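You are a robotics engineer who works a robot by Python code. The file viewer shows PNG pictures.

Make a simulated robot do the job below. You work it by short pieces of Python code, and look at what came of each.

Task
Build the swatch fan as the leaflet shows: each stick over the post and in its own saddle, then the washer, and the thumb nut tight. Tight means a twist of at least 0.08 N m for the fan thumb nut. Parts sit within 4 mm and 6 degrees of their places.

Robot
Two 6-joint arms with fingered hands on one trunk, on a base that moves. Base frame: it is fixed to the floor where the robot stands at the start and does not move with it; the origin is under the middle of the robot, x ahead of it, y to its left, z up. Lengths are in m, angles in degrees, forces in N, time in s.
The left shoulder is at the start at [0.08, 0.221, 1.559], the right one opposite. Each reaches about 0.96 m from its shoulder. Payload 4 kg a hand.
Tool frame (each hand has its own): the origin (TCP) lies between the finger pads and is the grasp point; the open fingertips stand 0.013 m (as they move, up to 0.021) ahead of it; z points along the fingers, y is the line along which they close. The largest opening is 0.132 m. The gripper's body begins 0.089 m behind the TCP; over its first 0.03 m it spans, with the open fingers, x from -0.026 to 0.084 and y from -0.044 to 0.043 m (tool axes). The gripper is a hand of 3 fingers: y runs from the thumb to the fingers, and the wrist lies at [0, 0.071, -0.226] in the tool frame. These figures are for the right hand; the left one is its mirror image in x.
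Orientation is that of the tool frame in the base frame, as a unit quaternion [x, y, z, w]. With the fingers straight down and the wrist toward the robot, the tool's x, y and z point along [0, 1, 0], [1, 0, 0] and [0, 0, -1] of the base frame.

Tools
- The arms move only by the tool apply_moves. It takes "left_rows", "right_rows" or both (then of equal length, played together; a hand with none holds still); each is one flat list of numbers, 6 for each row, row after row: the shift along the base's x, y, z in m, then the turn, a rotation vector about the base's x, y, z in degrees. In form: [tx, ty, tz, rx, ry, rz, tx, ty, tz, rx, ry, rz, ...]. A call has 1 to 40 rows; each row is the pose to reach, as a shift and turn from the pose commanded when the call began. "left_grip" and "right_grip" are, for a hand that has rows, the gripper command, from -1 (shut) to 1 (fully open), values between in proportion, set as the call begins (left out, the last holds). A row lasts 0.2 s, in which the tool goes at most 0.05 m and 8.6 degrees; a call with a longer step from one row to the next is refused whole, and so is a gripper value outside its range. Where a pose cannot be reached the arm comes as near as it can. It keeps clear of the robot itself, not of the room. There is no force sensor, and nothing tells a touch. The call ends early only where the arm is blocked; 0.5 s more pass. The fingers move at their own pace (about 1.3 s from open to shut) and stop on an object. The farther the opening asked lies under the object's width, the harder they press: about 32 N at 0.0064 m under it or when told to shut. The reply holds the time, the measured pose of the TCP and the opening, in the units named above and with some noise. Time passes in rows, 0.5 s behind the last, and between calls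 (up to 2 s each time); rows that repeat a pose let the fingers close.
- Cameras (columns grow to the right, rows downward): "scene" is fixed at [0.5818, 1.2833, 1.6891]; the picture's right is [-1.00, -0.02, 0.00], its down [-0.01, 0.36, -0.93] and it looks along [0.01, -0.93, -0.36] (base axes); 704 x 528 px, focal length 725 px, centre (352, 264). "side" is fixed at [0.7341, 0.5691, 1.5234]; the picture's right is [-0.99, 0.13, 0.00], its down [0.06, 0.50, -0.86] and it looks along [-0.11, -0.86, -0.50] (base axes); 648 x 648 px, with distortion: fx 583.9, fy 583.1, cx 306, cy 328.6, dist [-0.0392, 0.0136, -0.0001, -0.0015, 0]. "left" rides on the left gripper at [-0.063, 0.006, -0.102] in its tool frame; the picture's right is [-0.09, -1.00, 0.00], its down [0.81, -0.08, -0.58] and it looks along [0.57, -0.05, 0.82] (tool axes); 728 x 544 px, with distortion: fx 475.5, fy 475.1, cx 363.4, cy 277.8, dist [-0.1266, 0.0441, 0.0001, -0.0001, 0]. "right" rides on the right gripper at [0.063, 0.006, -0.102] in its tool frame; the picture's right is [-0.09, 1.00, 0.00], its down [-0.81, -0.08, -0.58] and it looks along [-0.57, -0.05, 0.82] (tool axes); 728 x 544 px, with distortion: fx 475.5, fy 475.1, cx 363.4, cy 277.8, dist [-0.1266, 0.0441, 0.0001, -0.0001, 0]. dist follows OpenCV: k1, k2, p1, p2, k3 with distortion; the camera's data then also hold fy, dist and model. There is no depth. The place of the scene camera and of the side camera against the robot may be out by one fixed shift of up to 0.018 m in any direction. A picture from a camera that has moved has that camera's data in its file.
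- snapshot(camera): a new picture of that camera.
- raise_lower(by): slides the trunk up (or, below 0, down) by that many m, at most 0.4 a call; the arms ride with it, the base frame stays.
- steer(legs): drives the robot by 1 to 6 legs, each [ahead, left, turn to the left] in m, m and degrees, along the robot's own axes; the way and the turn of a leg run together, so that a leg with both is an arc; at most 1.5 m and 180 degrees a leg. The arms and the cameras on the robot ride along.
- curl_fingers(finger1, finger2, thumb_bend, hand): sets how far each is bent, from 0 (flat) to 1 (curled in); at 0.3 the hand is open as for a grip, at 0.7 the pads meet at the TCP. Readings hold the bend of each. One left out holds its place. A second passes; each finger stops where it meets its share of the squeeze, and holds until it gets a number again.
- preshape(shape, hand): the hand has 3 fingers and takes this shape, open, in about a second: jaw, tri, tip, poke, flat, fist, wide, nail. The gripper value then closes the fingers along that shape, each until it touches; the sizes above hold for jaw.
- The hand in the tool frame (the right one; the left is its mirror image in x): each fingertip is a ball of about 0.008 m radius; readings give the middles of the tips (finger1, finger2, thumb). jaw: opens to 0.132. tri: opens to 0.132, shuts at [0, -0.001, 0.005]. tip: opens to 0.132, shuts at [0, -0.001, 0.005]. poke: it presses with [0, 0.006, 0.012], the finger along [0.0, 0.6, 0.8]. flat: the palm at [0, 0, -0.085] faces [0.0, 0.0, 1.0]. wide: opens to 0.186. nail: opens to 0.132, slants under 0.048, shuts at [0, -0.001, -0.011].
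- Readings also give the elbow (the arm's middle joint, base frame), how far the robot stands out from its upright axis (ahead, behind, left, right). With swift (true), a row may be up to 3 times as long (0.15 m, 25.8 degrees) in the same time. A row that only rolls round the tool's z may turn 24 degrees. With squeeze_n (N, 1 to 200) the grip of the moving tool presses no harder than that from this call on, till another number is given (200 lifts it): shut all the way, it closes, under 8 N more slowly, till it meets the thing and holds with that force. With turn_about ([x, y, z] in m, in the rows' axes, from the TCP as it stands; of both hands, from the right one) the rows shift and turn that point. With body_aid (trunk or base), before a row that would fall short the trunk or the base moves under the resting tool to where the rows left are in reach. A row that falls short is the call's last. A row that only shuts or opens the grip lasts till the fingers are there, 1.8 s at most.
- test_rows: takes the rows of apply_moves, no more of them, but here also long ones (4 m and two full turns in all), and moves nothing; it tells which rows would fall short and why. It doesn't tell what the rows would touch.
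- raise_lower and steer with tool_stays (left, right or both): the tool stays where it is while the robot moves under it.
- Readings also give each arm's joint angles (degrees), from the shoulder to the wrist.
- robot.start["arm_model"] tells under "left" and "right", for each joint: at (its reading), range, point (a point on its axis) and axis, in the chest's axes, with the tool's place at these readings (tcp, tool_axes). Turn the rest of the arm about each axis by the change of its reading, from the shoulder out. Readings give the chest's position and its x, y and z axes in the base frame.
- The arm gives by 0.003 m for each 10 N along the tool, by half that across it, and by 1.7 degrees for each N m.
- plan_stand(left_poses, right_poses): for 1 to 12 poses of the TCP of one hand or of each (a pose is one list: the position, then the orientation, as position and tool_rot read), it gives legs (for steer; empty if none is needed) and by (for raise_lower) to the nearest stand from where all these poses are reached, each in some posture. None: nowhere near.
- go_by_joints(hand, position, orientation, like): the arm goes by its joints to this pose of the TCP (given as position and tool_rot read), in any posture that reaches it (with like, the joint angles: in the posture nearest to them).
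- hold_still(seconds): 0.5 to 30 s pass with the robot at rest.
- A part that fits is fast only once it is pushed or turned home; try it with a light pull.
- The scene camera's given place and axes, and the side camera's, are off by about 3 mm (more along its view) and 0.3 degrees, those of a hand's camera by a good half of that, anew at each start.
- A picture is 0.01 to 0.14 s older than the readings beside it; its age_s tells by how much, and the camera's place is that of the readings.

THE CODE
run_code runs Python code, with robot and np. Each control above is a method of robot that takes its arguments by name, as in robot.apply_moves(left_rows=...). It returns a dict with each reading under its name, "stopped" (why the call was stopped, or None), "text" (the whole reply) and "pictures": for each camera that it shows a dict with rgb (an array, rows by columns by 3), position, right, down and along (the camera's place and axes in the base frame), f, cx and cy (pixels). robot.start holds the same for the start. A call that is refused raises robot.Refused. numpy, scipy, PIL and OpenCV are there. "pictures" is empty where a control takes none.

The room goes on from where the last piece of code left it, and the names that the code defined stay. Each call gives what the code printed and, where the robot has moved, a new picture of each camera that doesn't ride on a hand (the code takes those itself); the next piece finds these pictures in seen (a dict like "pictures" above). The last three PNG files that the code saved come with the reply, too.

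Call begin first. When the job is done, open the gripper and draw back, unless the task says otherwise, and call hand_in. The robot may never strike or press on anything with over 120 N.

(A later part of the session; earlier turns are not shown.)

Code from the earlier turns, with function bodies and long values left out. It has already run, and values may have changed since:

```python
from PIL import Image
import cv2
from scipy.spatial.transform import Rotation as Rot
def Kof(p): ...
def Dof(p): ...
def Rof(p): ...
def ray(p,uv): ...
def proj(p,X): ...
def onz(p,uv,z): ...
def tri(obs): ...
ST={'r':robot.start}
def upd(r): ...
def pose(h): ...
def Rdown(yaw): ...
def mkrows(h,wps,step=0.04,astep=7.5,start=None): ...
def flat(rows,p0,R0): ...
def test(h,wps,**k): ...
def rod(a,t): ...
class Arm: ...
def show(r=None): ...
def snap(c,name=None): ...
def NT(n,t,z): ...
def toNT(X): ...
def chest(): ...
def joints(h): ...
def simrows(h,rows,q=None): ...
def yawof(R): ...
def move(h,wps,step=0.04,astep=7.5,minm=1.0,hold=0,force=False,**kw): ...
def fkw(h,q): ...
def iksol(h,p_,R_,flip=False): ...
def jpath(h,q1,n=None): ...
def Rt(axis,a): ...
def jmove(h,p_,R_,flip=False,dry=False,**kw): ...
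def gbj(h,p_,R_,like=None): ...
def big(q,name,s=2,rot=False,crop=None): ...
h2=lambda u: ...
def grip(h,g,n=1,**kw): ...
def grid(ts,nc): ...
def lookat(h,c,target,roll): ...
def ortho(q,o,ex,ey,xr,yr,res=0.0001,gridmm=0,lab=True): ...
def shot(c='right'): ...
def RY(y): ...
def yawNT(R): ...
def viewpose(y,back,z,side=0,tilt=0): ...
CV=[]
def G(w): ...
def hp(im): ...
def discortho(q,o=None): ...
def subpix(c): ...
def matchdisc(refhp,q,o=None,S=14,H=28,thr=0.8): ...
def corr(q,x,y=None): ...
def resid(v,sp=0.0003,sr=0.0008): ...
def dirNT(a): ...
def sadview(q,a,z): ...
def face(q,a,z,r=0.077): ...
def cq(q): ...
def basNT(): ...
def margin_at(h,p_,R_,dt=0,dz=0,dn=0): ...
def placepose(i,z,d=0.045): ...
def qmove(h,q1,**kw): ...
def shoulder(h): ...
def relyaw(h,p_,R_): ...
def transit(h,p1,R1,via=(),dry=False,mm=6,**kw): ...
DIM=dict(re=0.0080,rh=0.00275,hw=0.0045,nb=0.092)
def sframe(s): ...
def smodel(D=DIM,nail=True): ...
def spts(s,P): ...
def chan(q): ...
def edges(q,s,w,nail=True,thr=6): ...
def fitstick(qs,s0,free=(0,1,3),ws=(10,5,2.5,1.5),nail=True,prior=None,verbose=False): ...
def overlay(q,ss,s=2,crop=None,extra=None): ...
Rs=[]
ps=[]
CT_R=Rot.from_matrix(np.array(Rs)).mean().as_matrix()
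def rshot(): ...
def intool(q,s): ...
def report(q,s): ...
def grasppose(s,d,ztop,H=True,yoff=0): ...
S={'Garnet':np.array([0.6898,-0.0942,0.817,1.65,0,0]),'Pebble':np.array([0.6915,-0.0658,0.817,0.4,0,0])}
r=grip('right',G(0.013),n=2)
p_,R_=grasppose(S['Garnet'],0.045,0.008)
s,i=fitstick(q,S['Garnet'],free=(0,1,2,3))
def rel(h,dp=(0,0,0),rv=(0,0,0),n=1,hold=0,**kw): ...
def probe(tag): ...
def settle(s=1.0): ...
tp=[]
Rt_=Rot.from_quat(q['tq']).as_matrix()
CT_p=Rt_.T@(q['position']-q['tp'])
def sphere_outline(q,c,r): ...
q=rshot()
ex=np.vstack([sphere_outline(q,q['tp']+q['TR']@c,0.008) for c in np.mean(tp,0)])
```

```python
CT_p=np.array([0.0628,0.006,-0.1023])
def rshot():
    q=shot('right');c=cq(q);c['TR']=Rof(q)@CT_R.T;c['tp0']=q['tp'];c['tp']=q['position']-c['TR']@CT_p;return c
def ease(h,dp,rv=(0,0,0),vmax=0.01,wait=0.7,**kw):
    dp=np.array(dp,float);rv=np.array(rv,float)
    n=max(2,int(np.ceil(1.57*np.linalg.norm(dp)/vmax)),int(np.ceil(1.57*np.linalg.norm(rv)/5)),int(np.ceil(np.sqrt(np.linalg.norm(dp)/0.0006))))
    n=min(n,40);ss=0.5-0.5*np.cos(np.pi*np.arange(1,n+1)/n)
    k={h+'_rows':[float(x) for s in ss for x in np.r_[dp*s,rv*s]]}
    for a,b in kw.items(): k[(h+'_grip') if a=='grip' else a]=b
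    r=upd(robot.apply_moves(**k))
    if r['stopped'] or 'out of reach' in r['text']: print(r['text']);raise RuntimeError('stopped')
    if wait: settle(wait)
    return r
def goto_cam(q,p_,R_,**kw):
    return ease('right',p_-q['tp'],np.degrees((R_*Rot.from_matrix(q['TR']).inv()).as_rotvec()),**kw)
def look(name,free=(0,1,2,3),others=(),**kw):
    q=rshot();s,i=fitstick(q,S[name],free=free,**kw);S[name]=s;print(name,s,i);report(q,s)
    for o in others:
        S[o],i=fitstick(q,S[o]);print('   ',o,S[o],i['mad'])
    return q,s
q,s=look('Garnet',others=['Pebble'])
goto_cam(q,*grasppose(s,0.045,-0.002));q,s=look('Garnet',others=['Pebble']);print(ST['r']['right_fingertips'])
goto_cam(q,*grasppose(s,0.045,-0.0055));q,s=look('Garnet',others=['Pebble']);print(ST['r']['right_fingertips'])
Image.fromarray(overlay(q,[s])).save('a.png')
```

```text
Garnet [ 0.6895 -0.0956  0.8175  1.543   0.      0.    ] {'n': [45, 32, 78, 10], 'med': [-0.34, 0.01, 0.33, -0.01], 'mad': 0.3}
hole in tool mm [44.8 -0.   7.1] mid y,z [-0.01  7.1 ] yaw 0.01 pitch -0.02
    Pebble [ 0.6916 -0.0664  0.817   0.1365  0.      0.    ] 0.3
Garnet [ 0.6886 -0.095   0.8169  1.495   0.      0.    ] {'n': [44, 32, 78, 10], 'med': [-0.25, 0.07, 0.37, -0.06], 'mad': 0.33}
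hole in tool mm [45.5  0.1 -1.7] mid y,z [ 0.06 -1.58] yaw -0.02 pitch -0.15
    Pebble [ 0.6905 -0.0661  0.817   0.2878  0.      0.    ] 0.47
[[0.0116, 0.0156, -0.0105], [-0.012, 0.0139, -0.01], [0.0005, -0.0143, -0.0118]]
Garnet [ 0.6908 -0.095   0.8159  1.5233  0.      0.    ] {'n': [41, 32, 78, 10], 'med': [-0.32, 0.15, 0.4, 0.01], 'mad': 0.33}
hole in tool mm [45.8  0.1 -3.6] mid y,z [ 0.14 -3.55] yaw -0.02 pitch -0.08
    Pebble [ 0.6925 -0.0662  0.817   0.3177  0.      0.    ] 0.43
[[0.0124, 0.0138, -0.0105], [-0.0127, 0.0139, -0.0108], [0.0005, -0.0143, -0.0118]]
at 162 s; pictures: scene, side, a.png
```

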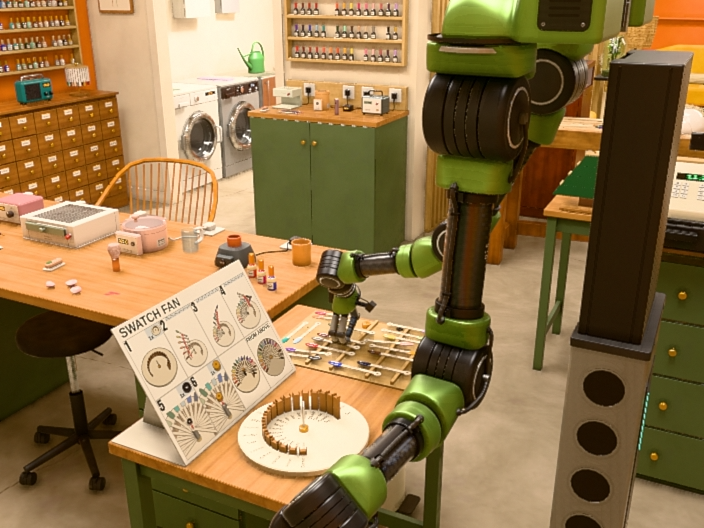

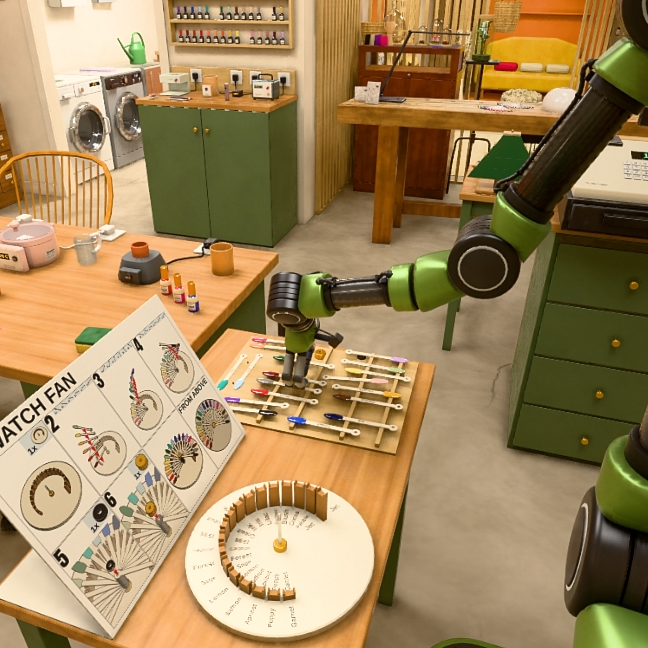

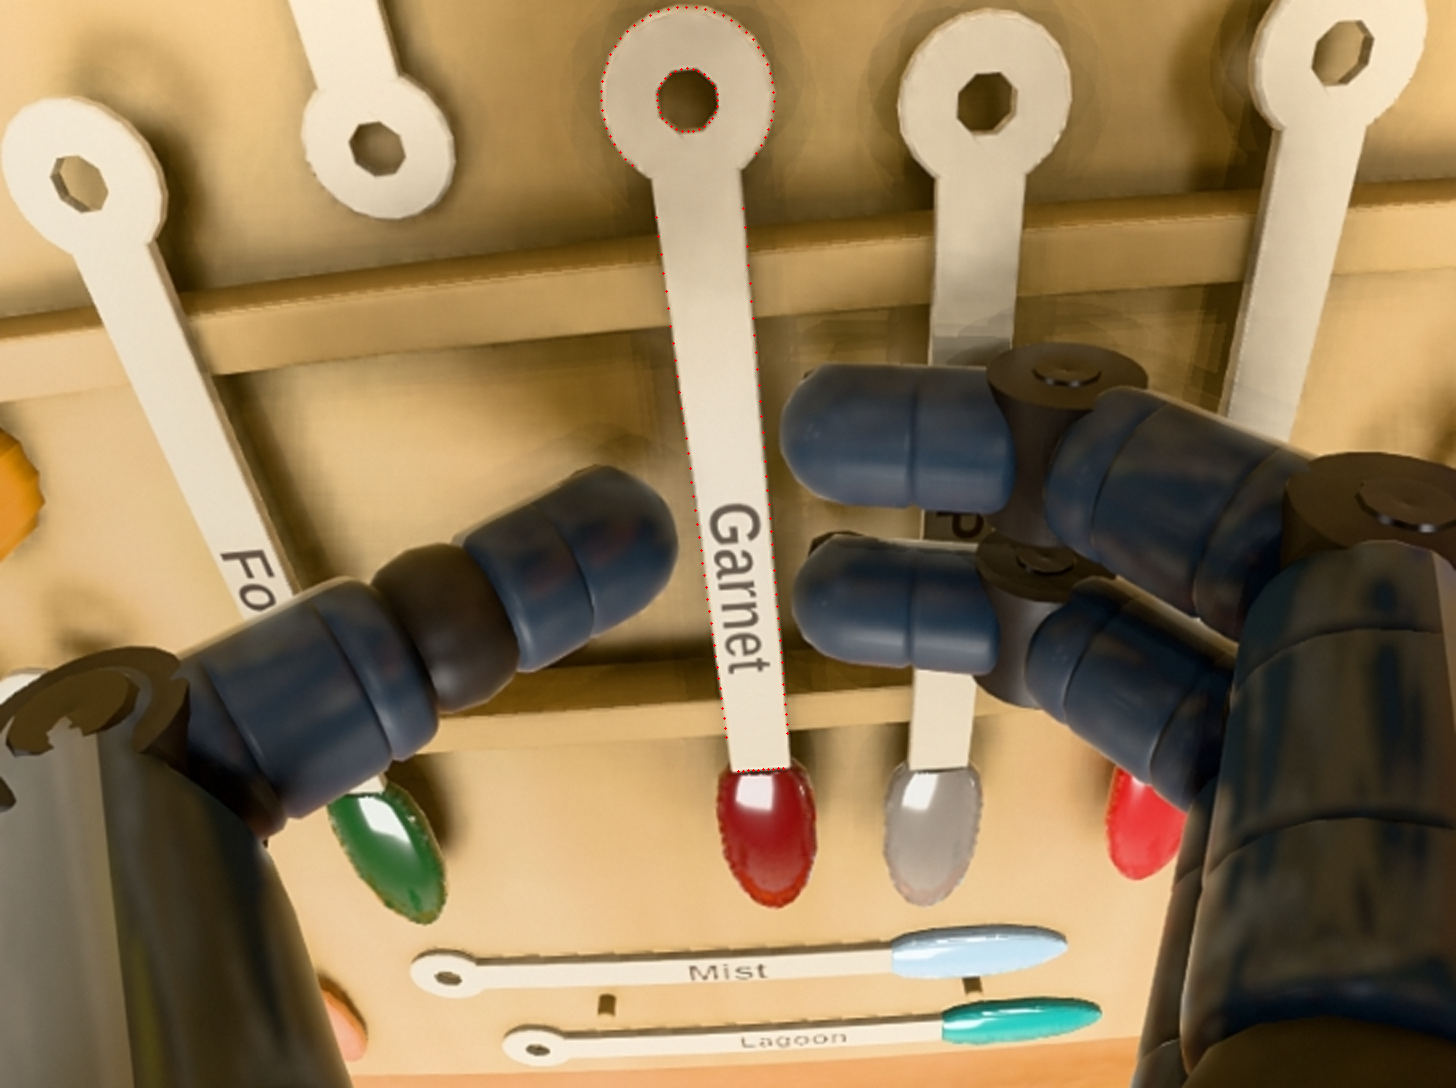

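```python
for dz in (0.001,0.001,0.001,0.001,-0.001,-0.001):
    ease('right',(0,0,dz));q=rshot();s,i=fitstick(q,S['Garnet'],free=(0,1,2,3));print(dz,ST['r']['right_position'],ST['r']['right_fingertips'][0],end=' ');report(q,s)
```

```text
0.001 [0.6202, -0.4062, 0.812] [0.0124, 0.0138, -0.0105] hole in tool mm [45.8  0.3 -3.6] mid y,z [ 0.26 -3.52] yaw 0.02 pitch -0.09
0.001 [0.6203, -0.4063, 0.8121] [0.0124, 0.0151, -0.0108] hole in tool mm [45.8  0.3 -3.4] mid y,z [ 0.28 -3.38] yaw 0.0 pitch -0.03
0.001 [0.6193, -0.4067, 0.8147] [0.0124, 0.0139, -0.011] hole in tool mm [45.6  0.2 -2.9] mid y,z [ 0.16 -2.8 ] yaw -0.01 pitch -0.15
0.001 [0.6204, -0.406, 0.8156] [0.0124, 0.0139, -0.011] hole in tool mm [45.7  0.  -1.5] mid y,z [ 0.03 -1.46] yaw 0.0 pitch -0.01
-0.001 [0.6189, -0.4061, 0.8153] [0.0124, 0.0139, -0.011] hole in tool mm [45.8 -0.  -2. ] mid y,z [-0.02 -2.  ] yaw 0.0 pitch -0.02
-0.001 [0.6196, -0.4059, 0.8125] [0.0124, 0.0139, -0.011] hole in tool mm [45.8 -0.1 -3.7] mid y,z [-0.13 -3.6 ] yaw -0.0 pitch -0.1
at 170 s; pictures: scene, side
```

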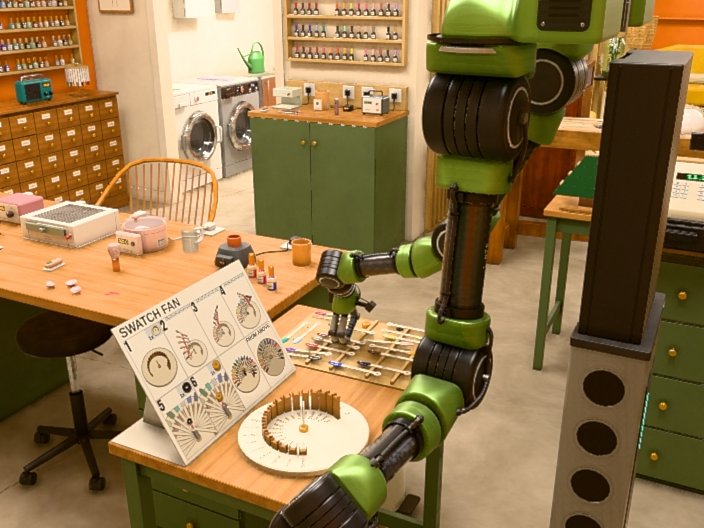

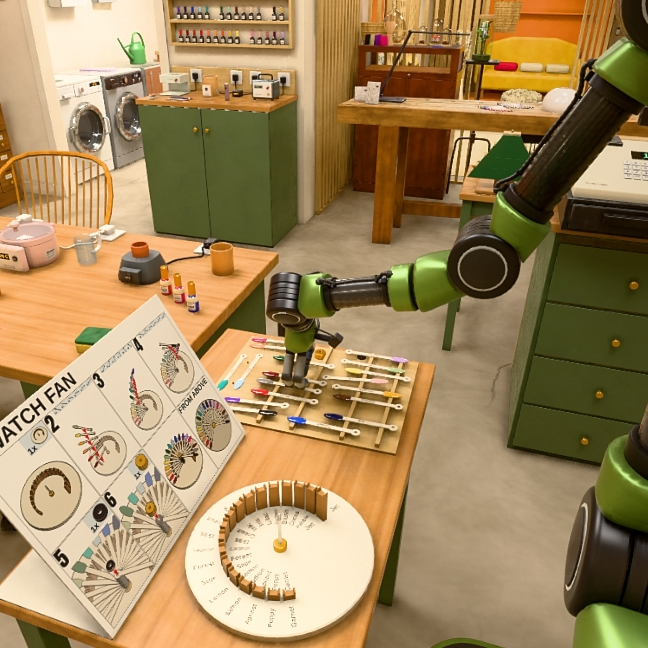

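```python
r=grip('right',-1,n=1,squeeze_n=5);r=settle(1.0);print(r['right_gripper_width'],r['right_fingertips'],r['right_bend'])
q,s=look('Garnet',others=['Pebble'])
Image.fromarray(overlay(q,[s])).save('a.png')
```

```text
0.0008 [[0.0123, 0.0094, -0.0102], [-0.0121, 0.0082, -0.0118], [-0.0003, -0.008, -0.013]] [0.74, 0.74, 0.59]
Garnet [ 0.6894 -0.0954  0.818   2.2258  0.      0.    ] {'n': [45, 32, 48, 10], 'med': [-0.19, -0.08, 0.3, -0.01], 'mad': 0.29}
hole in tool mm [45.7 -1.2 -3. ] mid y,z [-0.65 -2.93] yaw 0.67 pitch -0.1
    Pebble [ 0.6911 -0.0634  0.817   0.0194  0.      0.    ] 0.39
at 172 s; pictures: scene, side, a.png
```

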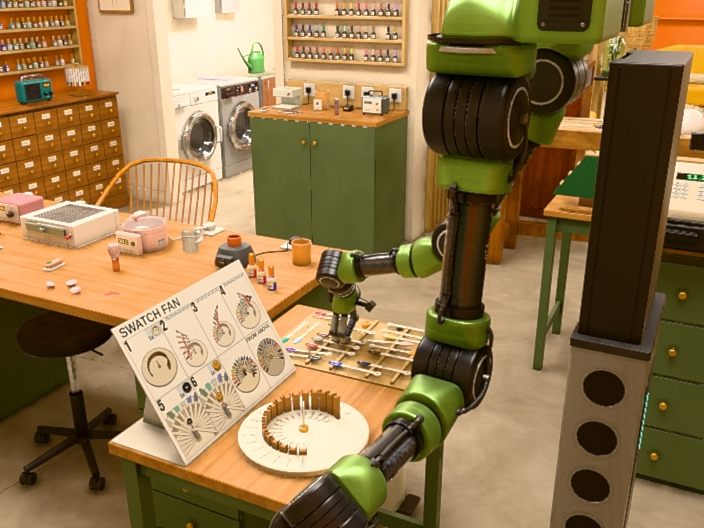

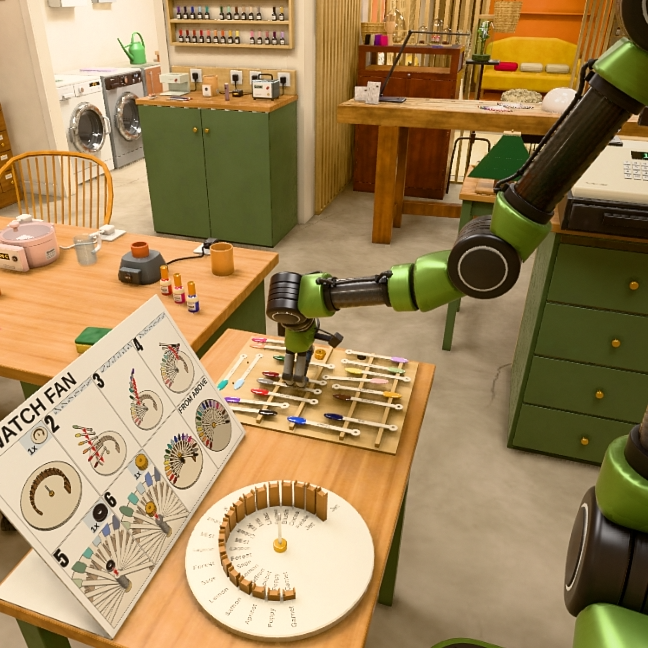

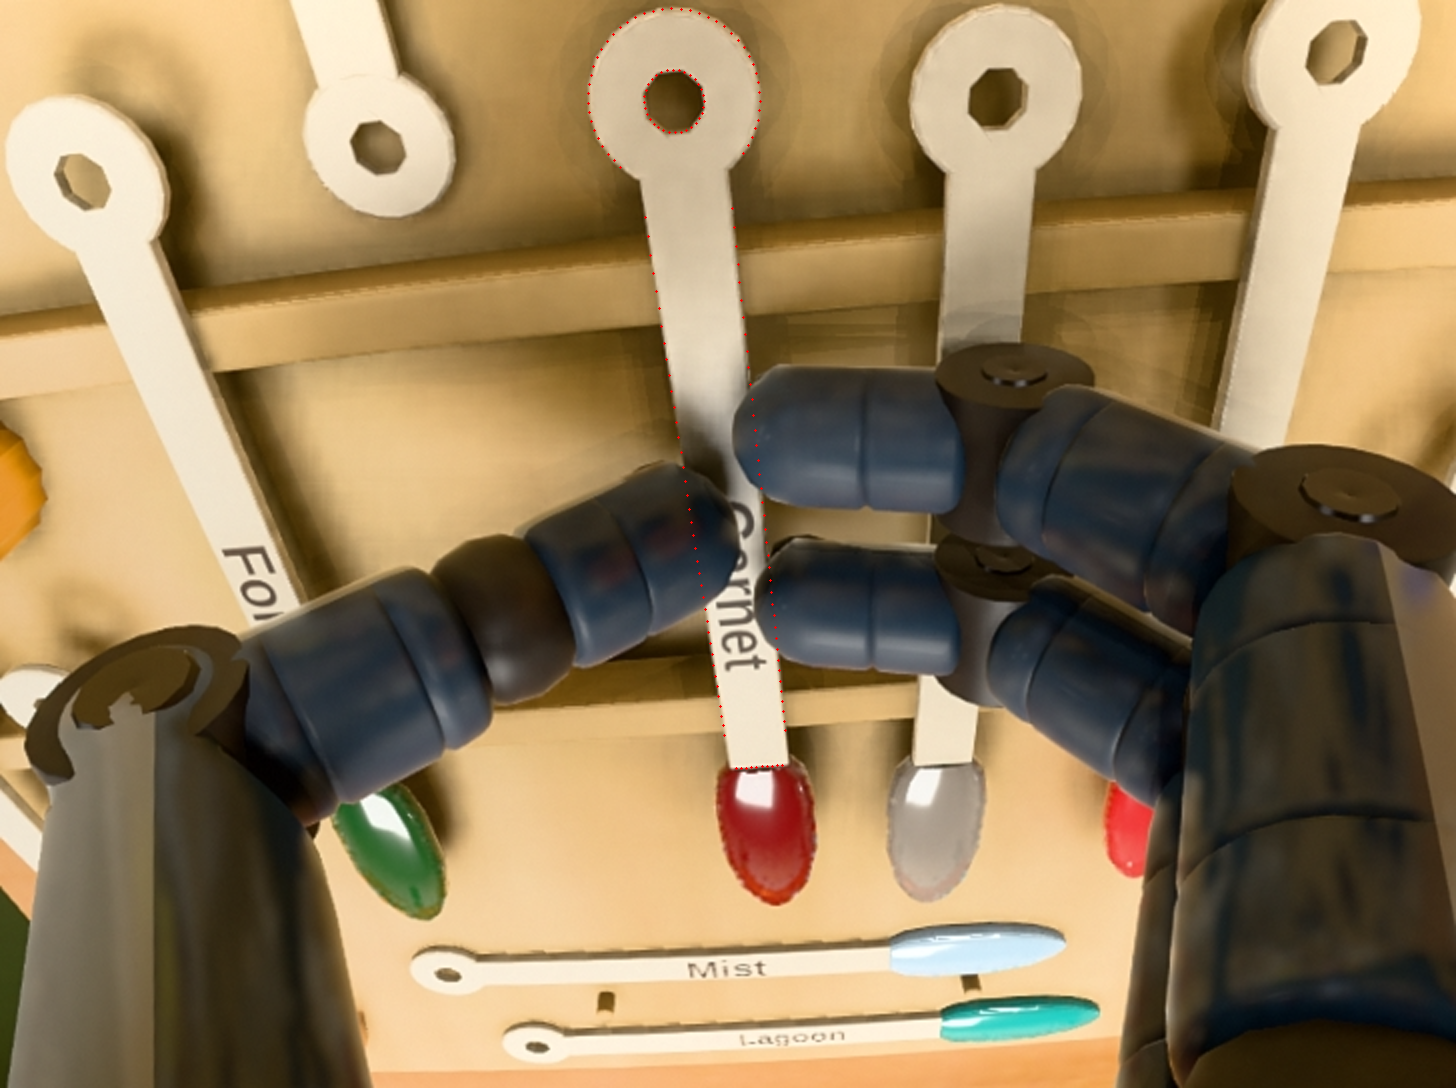

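```python
def s_from_tool(q,T):
    o=q['tp']+q['TR']@T[0];ex=q['TR']@T[1];ez=q['TR']@T[2];e=toNT(ex)
    a=np.degrees(np.arctan2(e[1],e[0]));pit=np.degrees(np.arcsin(e[2]))
    s=np.r_[toNT(o),a,pit,0];_,ex2,ey2,ez2=sframe(s);s[5]=np.degrees(np.arcsin(-ez@ey2));return s
T=intool(q,s)
ease('right',(0,0,0.03),vmax=0.006)
q=rshot();s0=s_from_tool(q,T)
for fr in ((0,1,2,3),(0,1,2,3,4)):
    s,i=fitstick(q,s0,free=fr);print(s,i);report(q,s)
print(ST['r']['right_gripper_width'],ST['r']['right_fingertips'])
Image.fromarray(overlay(q,[s])).save('a.png')
```

```text
[ 0.6889 -0.0984  0.8443  4.0137 -0.0923  0.0477] {'n': [41, 21, 39, 10], 'med': [-0.38, 0.01, 0.19, 0.41], 'mad': 0.4}
hole in tool mm [45.7 -3.  -1.5] mid y,z [-1.05 -1.38] yaw 2.39 pitch -0.1
[ 0.6887 -0.0983  0.8465  3.9976 -1.4312  0.0477] {'n': [45, 31, 38, 10], 'med': [-0.07, -0.69, 0.21, 0.0], 'mad': 0.3}
hole in tool mm [45.9 -2.9 -3.7] mid y,z [-0.98 -2.51] yaw 2.37 pitch -1.44
0.0 [[0.0119, 0.0079, -0.0113], [-0.0118, 0.0095, -0.0098], [0.0002, -0.0069, -0.0127]]
at 175 s; pictures: scene, side, a.png
```

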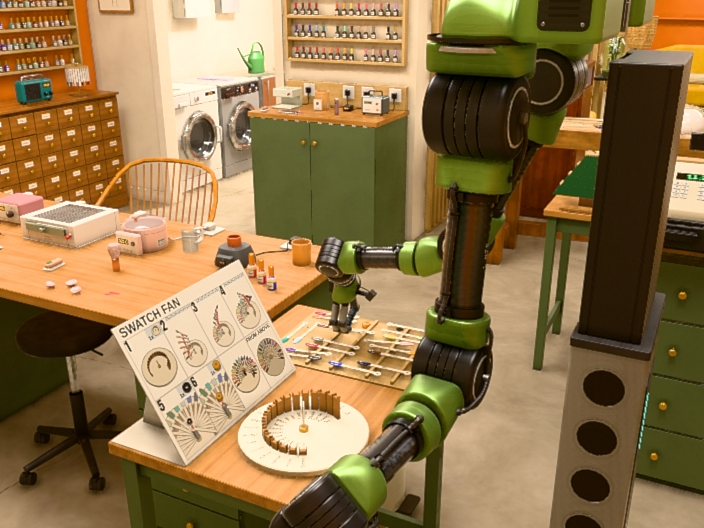

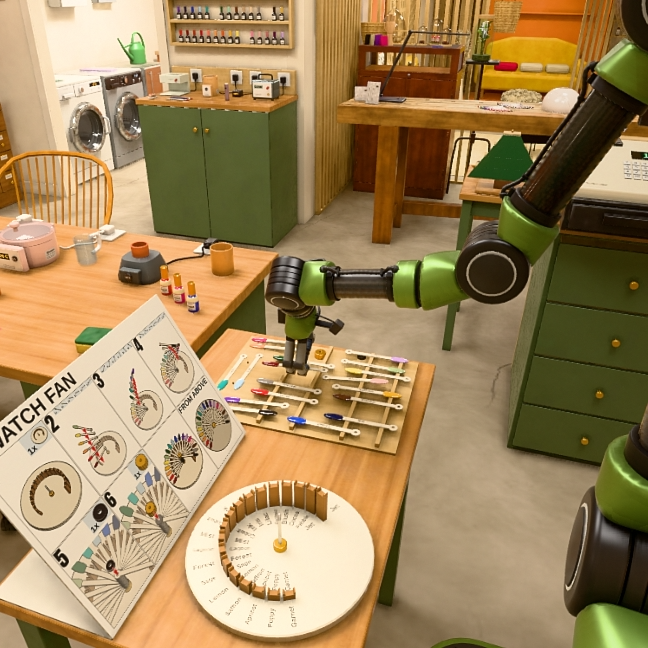

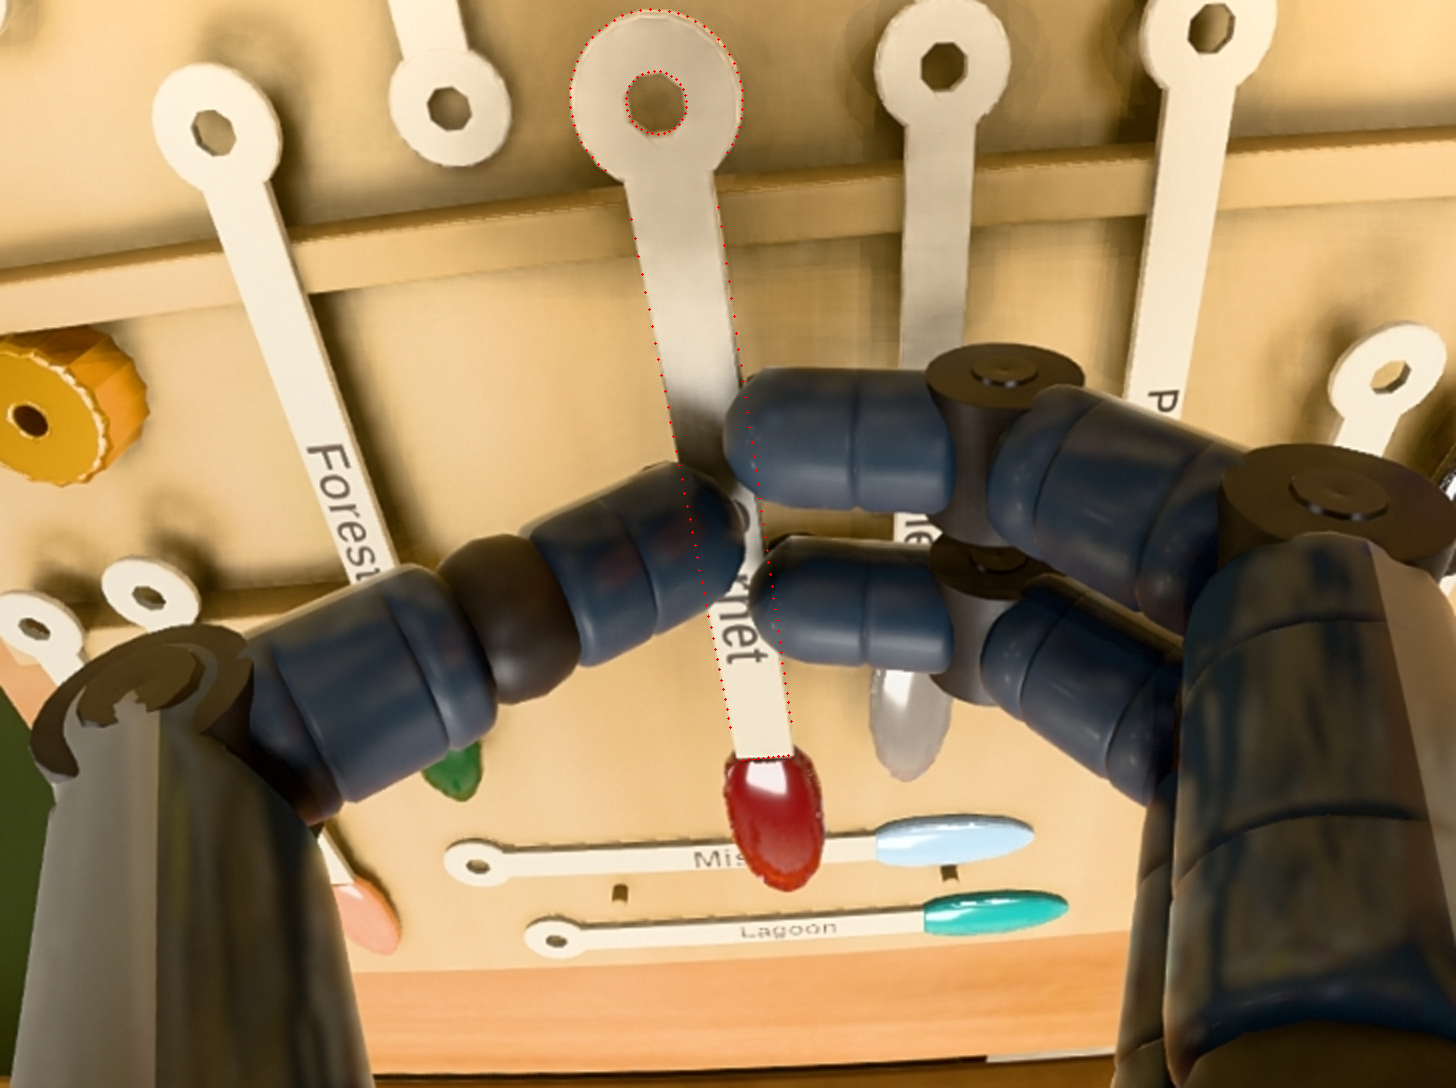

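```python
for k in range(5):
    settle(4.0);q=rshot();s,i=fitstick(q,s,free=(0,1,2,3,4),ws=(6,3,1.5));print(ST['r']['time_s'],ST['r']['right_gripper_width'],i['mad'],end=' ');report(q,s)
Image.fromarray(overlay(q,[s])).save('a.png')
```

```text
178.7 0.0 0.0 hole in tool mm [ 59.6  -0.8 -89.8] mid y,z [ 46.87 -25.47] yaw 38.64 pitch -40.15
182.7 0.0 0.08 hole in tool mm [ 59.8  -0.7 -90.4] mid y,z [ 47.84 -24.01] yaw 39.03 pitch -40.76
186.7 0.0 0.03 hole in tool mm [ 60.4   0.9 -93.1] mid y,z [ 36.92 -17.88] yaw 30.77 pitch -46.91
190.7 0.0 0.25 hole in tool mm [ 61.6   4.2 -99.3] mid y,z [22.39 -9.32] yaw 16.43 pitch -54.49
194.7 0.0 0.44 hole in tool mm [ 61.7   4.4 -99.4] mid y,z [24.24 -9.37] yaw 17.84 pitch -54.28
Traceback (most recent call last):
  File "code48", line 4, in <module>
    Image.fromarray(overlay(q,[s])).save('a.png')
                    ~~~~~~~^^^^^^^
  File "code38", line 54, in overlay
    for u in proj(q,spts(st,P)): cv2.circle(im,tuple(np.round((u+0.5)*s-0.5).astype(int).tolist()),1,(255,0,0),-1)
                                 ~~~~~~~~~~^^^^^^^^^^^^^^^^^^^^^^^^^^^^^^^^^^^^^^^^^^^^^^^^^^^^^^^^^^^^^^^^^^^^^^^
cv2.error: OpenCV(4.12.0) :-1: error: (-5:Bad argument) in function 'circle'
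> Overload resolution failed:
>  - Can't parse 'center'. Sequence item with index 0 has a wrong type
>  - Can't parse 'center'. Sequence item with index 0 has a wrong type
at 195 s; pictures: scene, side
```

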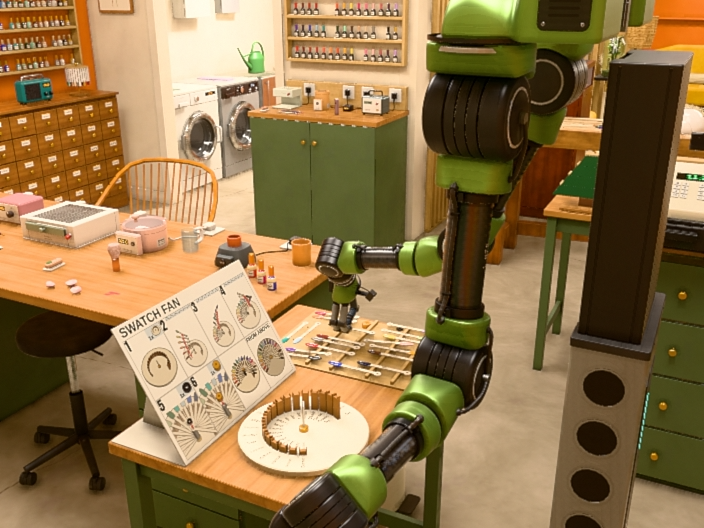

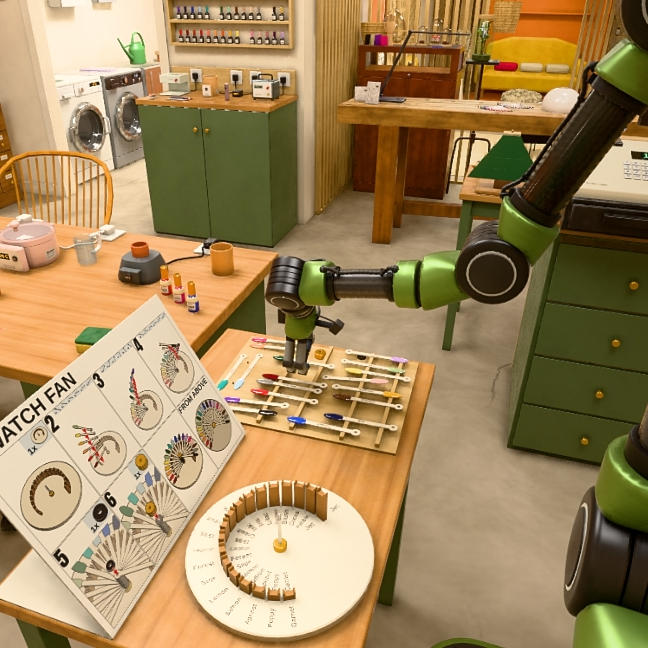

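```python
print(ST['r']['right_fingertips'])
grip('right',G(0.04));grip('right',G(0.10));settle()
q=rshot();big(q,'a.png')
```

```text
[[0.0113, 0.0047, -0.0122], [-0.0125, 0.0059, -0.0113], [-0.0003, -0.0048, -0.0137]]
at 198 s; pictures: scene, side, a.png
```

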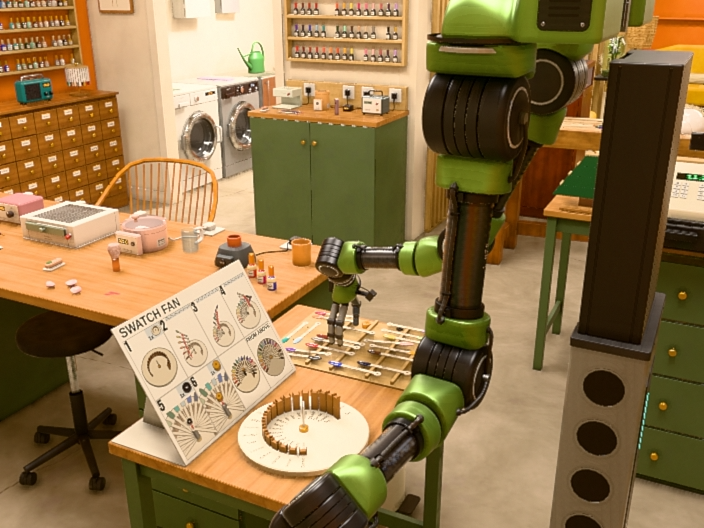

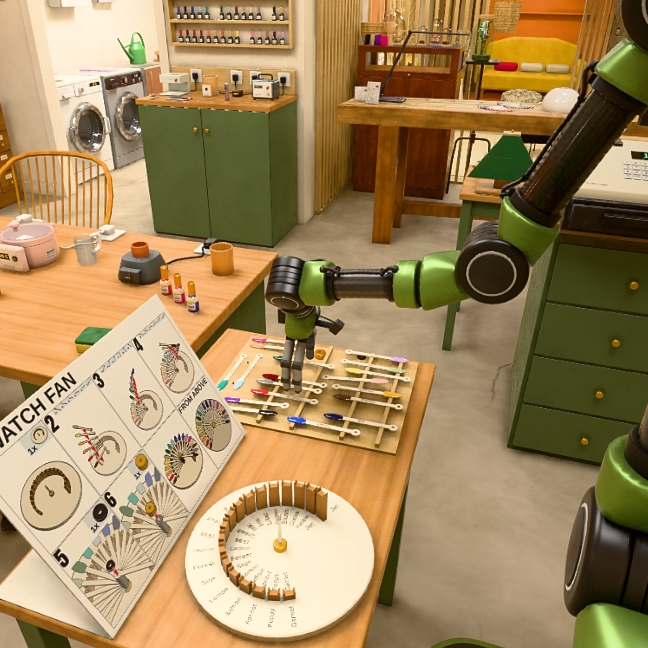

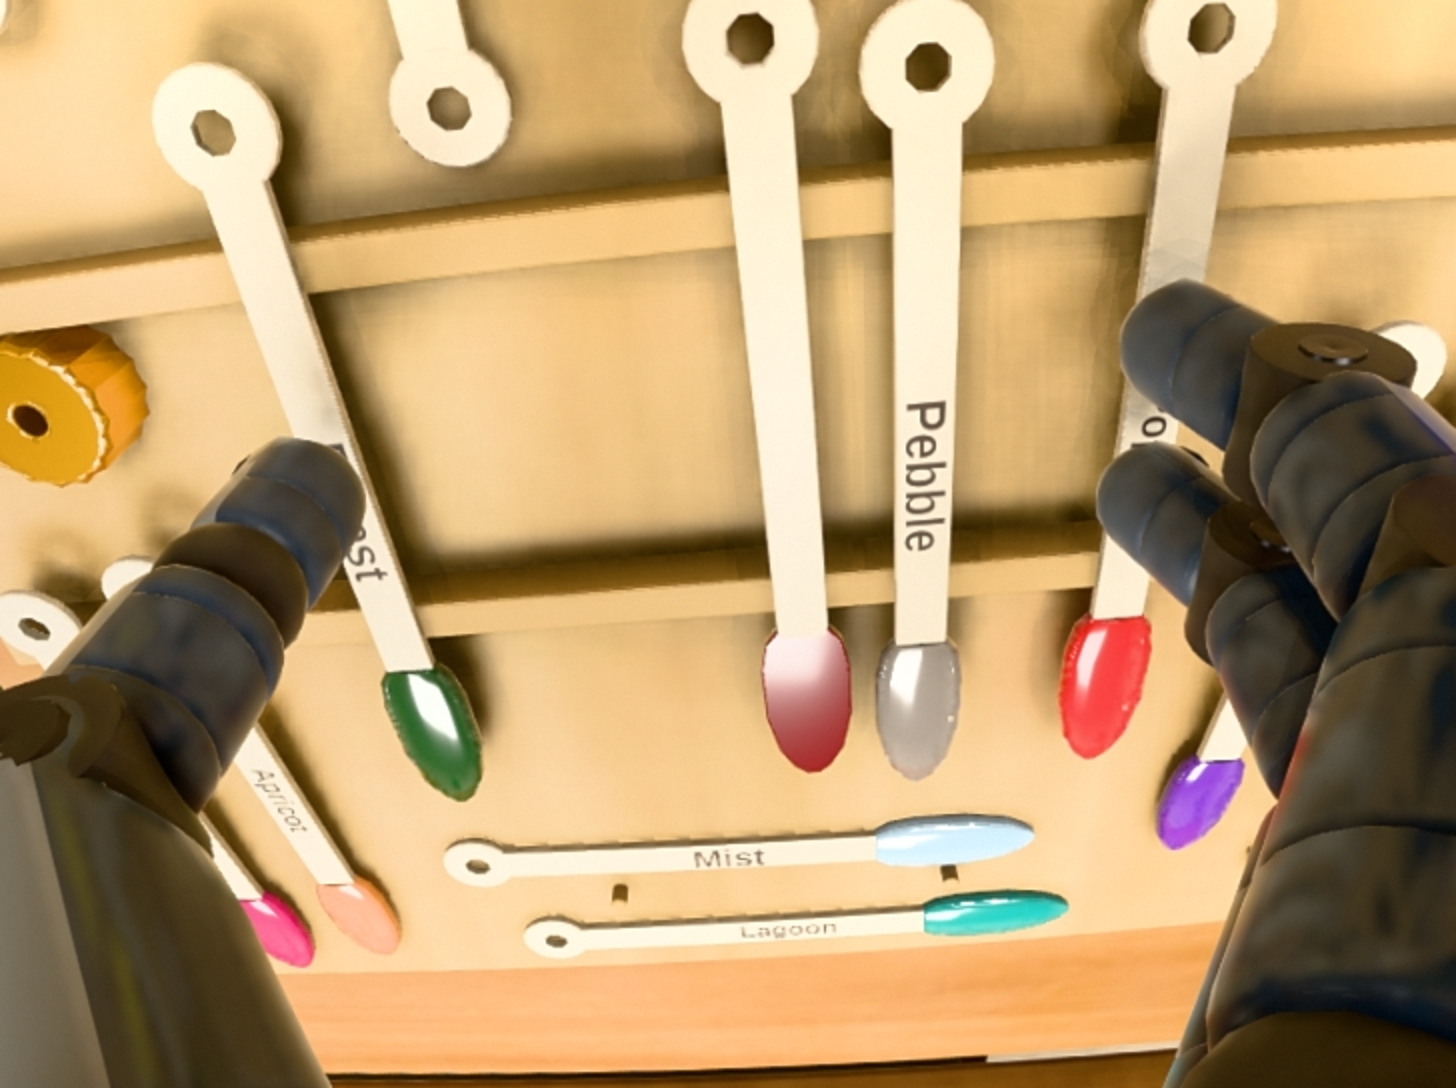

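```python
def mv(p_,R_,h='right',wait=1.0,**kw):
    r=transit(h,p_,R_,**kw)
    if wait: settle(wait)
    return r
upd(robot.preshape(shape='jaw',hand='right'))
ease('right',(0,0,0.05),vmax=0.02,wait=0)
tgt=NT(0.725,-0.11,0.817);BV=[]
views=[(91,0,0,0.07),(91,0,0,0.15),(91,-20,0,0.09),(91,25,0,0.09),(70,0,20,0.10),(120,0,-20,0.11),(140,20,0,0.08),(130,0,20,0.16),(60,-15,0,0.07),(0,0,-20,0.09),(-50,15,-10,0.08),(-90,0,0,0.07),(-90,25,0,0.10),(-90,25,20,0.14),(-120,0,0,0.12),(-90,10,-20,0.09)]
def calpose(y,ty,tx,dist):
    R=RY(y);M=R.as_matrix();R=Rt(M[:,0],tx)*Rt(M[:,1],ty)*R
    a=R.as_matrix()@CT_R[:,2];c=tgt-a*(dist+0.125)
    return c-R.apply(CT_p),R
for v_ in views:
    p_,R_=calpose(*v_);m,q_=margin_at('right',p_,R_);low=min((p_+R_.apply([0,s_*0.085,0.013]))[2] for s_ in(-1,1))
    print(v_,toNT(p_),round(m),round(low,3))
```

```text
(91, 0, 0, 0.07) [ 0.6761 -0.1065  0.8742] 30 0.861
(91, 0, 0, 0.15) [ 0.6302 -0.103   0.9397] 20 0.927
(91, -20, 0, 0.09) [ 0.6431 -0.106   0.8655] 48 0.853
(91, 25, 0, 0.09) [ 0.7013 -0.1049  0.9092] 15 0.897
(70, 0, 20, 0.1) [ 0.6744 -0.0558  0.8918] 4 0.85
(120, 0, -20, 0.11) [ 0.6752 -0.1672  0.9038] 30 0.862
(140, 20, 0, 0.08) [ 0.7026 -0.129   0.8971] 29 0.885
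(130, 0, 20, 0.16) [ 0.6138 -0.1336  0.9368] 37 0.896
(60, -15, 0, 0.07) [ 0.6735 -0.0752  0.8596] 18 0.847
(0, 0, -20, 0.09) [ 0.705  -0.0497  0.888 ] 3 0.847
(-50, 15, -10, 0.08) [ 0.7469 -0.0804  0.894 ] 8 0.867
(-90, 0, 0, 0.07) [ 0.7739 -0.1144  0.8742] 23 0.861
(-90, 25, 0, 0.1) [ 0.7503 -0.116   0.919 ] 25 0.907
(-90, 25, 20, 0.14) [ 0.7572 -0.166   0.947 ] 13 0.907
(-120, 0, 0, 0.12) [ 0.7886 -0.1549  0.9151] 32 0.902
(-90, 10, -20, 0.09) [ 0.7716 -0.0868  0.8968] 29 0.856
at 201 s; pictures: scene, side
```

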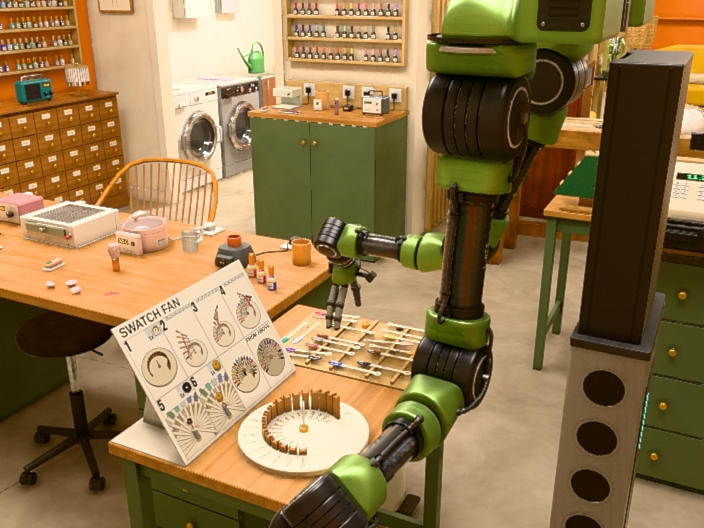

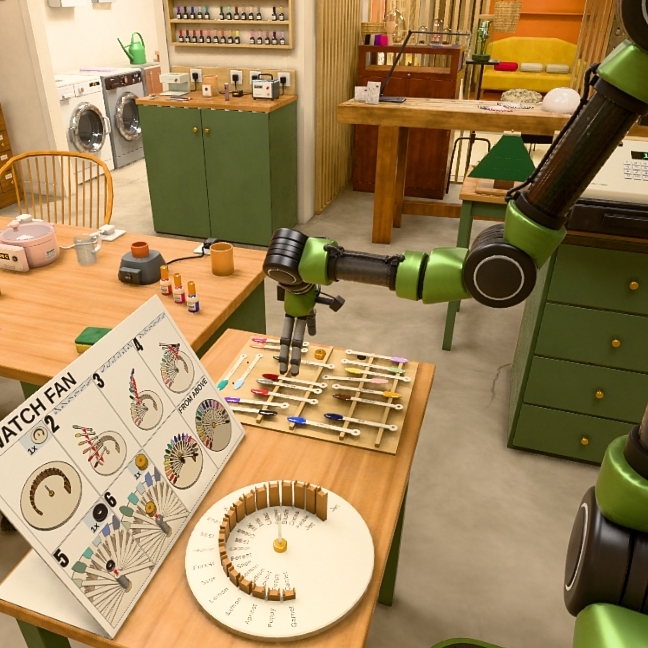

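```python
_move0=move
def move(h,wps,step=0.04,astep=7.5,zmin=0.83,**kw):
    w=ST['r'][h+'_gripper_width']/2+0.018
    rows=mkrows(h,wps,step,astep,start=pose(h))
    low=min((p_+R_.apply([sx*0.02,sy*w,0.013]))[2] for p_,R_ in rows for sx in(-1,1) for sy in(-1,1))
    if low<zmin: raise RuntimeError('too low %.4f'%low)
    return _move0(h,wps,step=step,astep=astep,**kw)
for v_ in views:
    v_=list(v_);v_[3]+=0.015
    try: mv(*calpose(*v_),wait=1.2)
    except RuntimeError as e: print(v_,e);continue
    BV.append(shot())
print(len(BV))
Image.fromarray(grid([cv2.resize(q['rgb'],None,fx=0.5,fy=0.5,interpolation=cv2.INTER_AREA) for q in BV],4)).save('a.png')
```

```text
off by [ 0.0008 -0.0031  0.0001] 0.41543663982345713
NOT MOVED margin 0.772995942230466
[[  -2.    4.    0.   84.  -38. -102.  -49.]
 [  -2.    5.    0.   84.  -34. -104.  -44.]
 [  -1.    6.    0.   84.  -30. -107.  -39.]
 [   0.    7.    0.   84.  -26. -109.  -34.]
 [   1.    6.    0.   86.  -21. -109.  -28.]
 [   2.    5.    0.   87.  -17. -109.  -22.]
 [   3.    5.    0.   89.  -12. -108.  -16.]
 [   4.    5.    0.   89.   -7. -108.  -11.]
 [   5.    7.    0.   87.   -2. -112.   -6.]
 [   5.    9.    0.   85.   -2. -114.   -6.]]
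[0, 0, -20, 0.105] margin
15
at 248 s; pictures: scene, side, a.png
```

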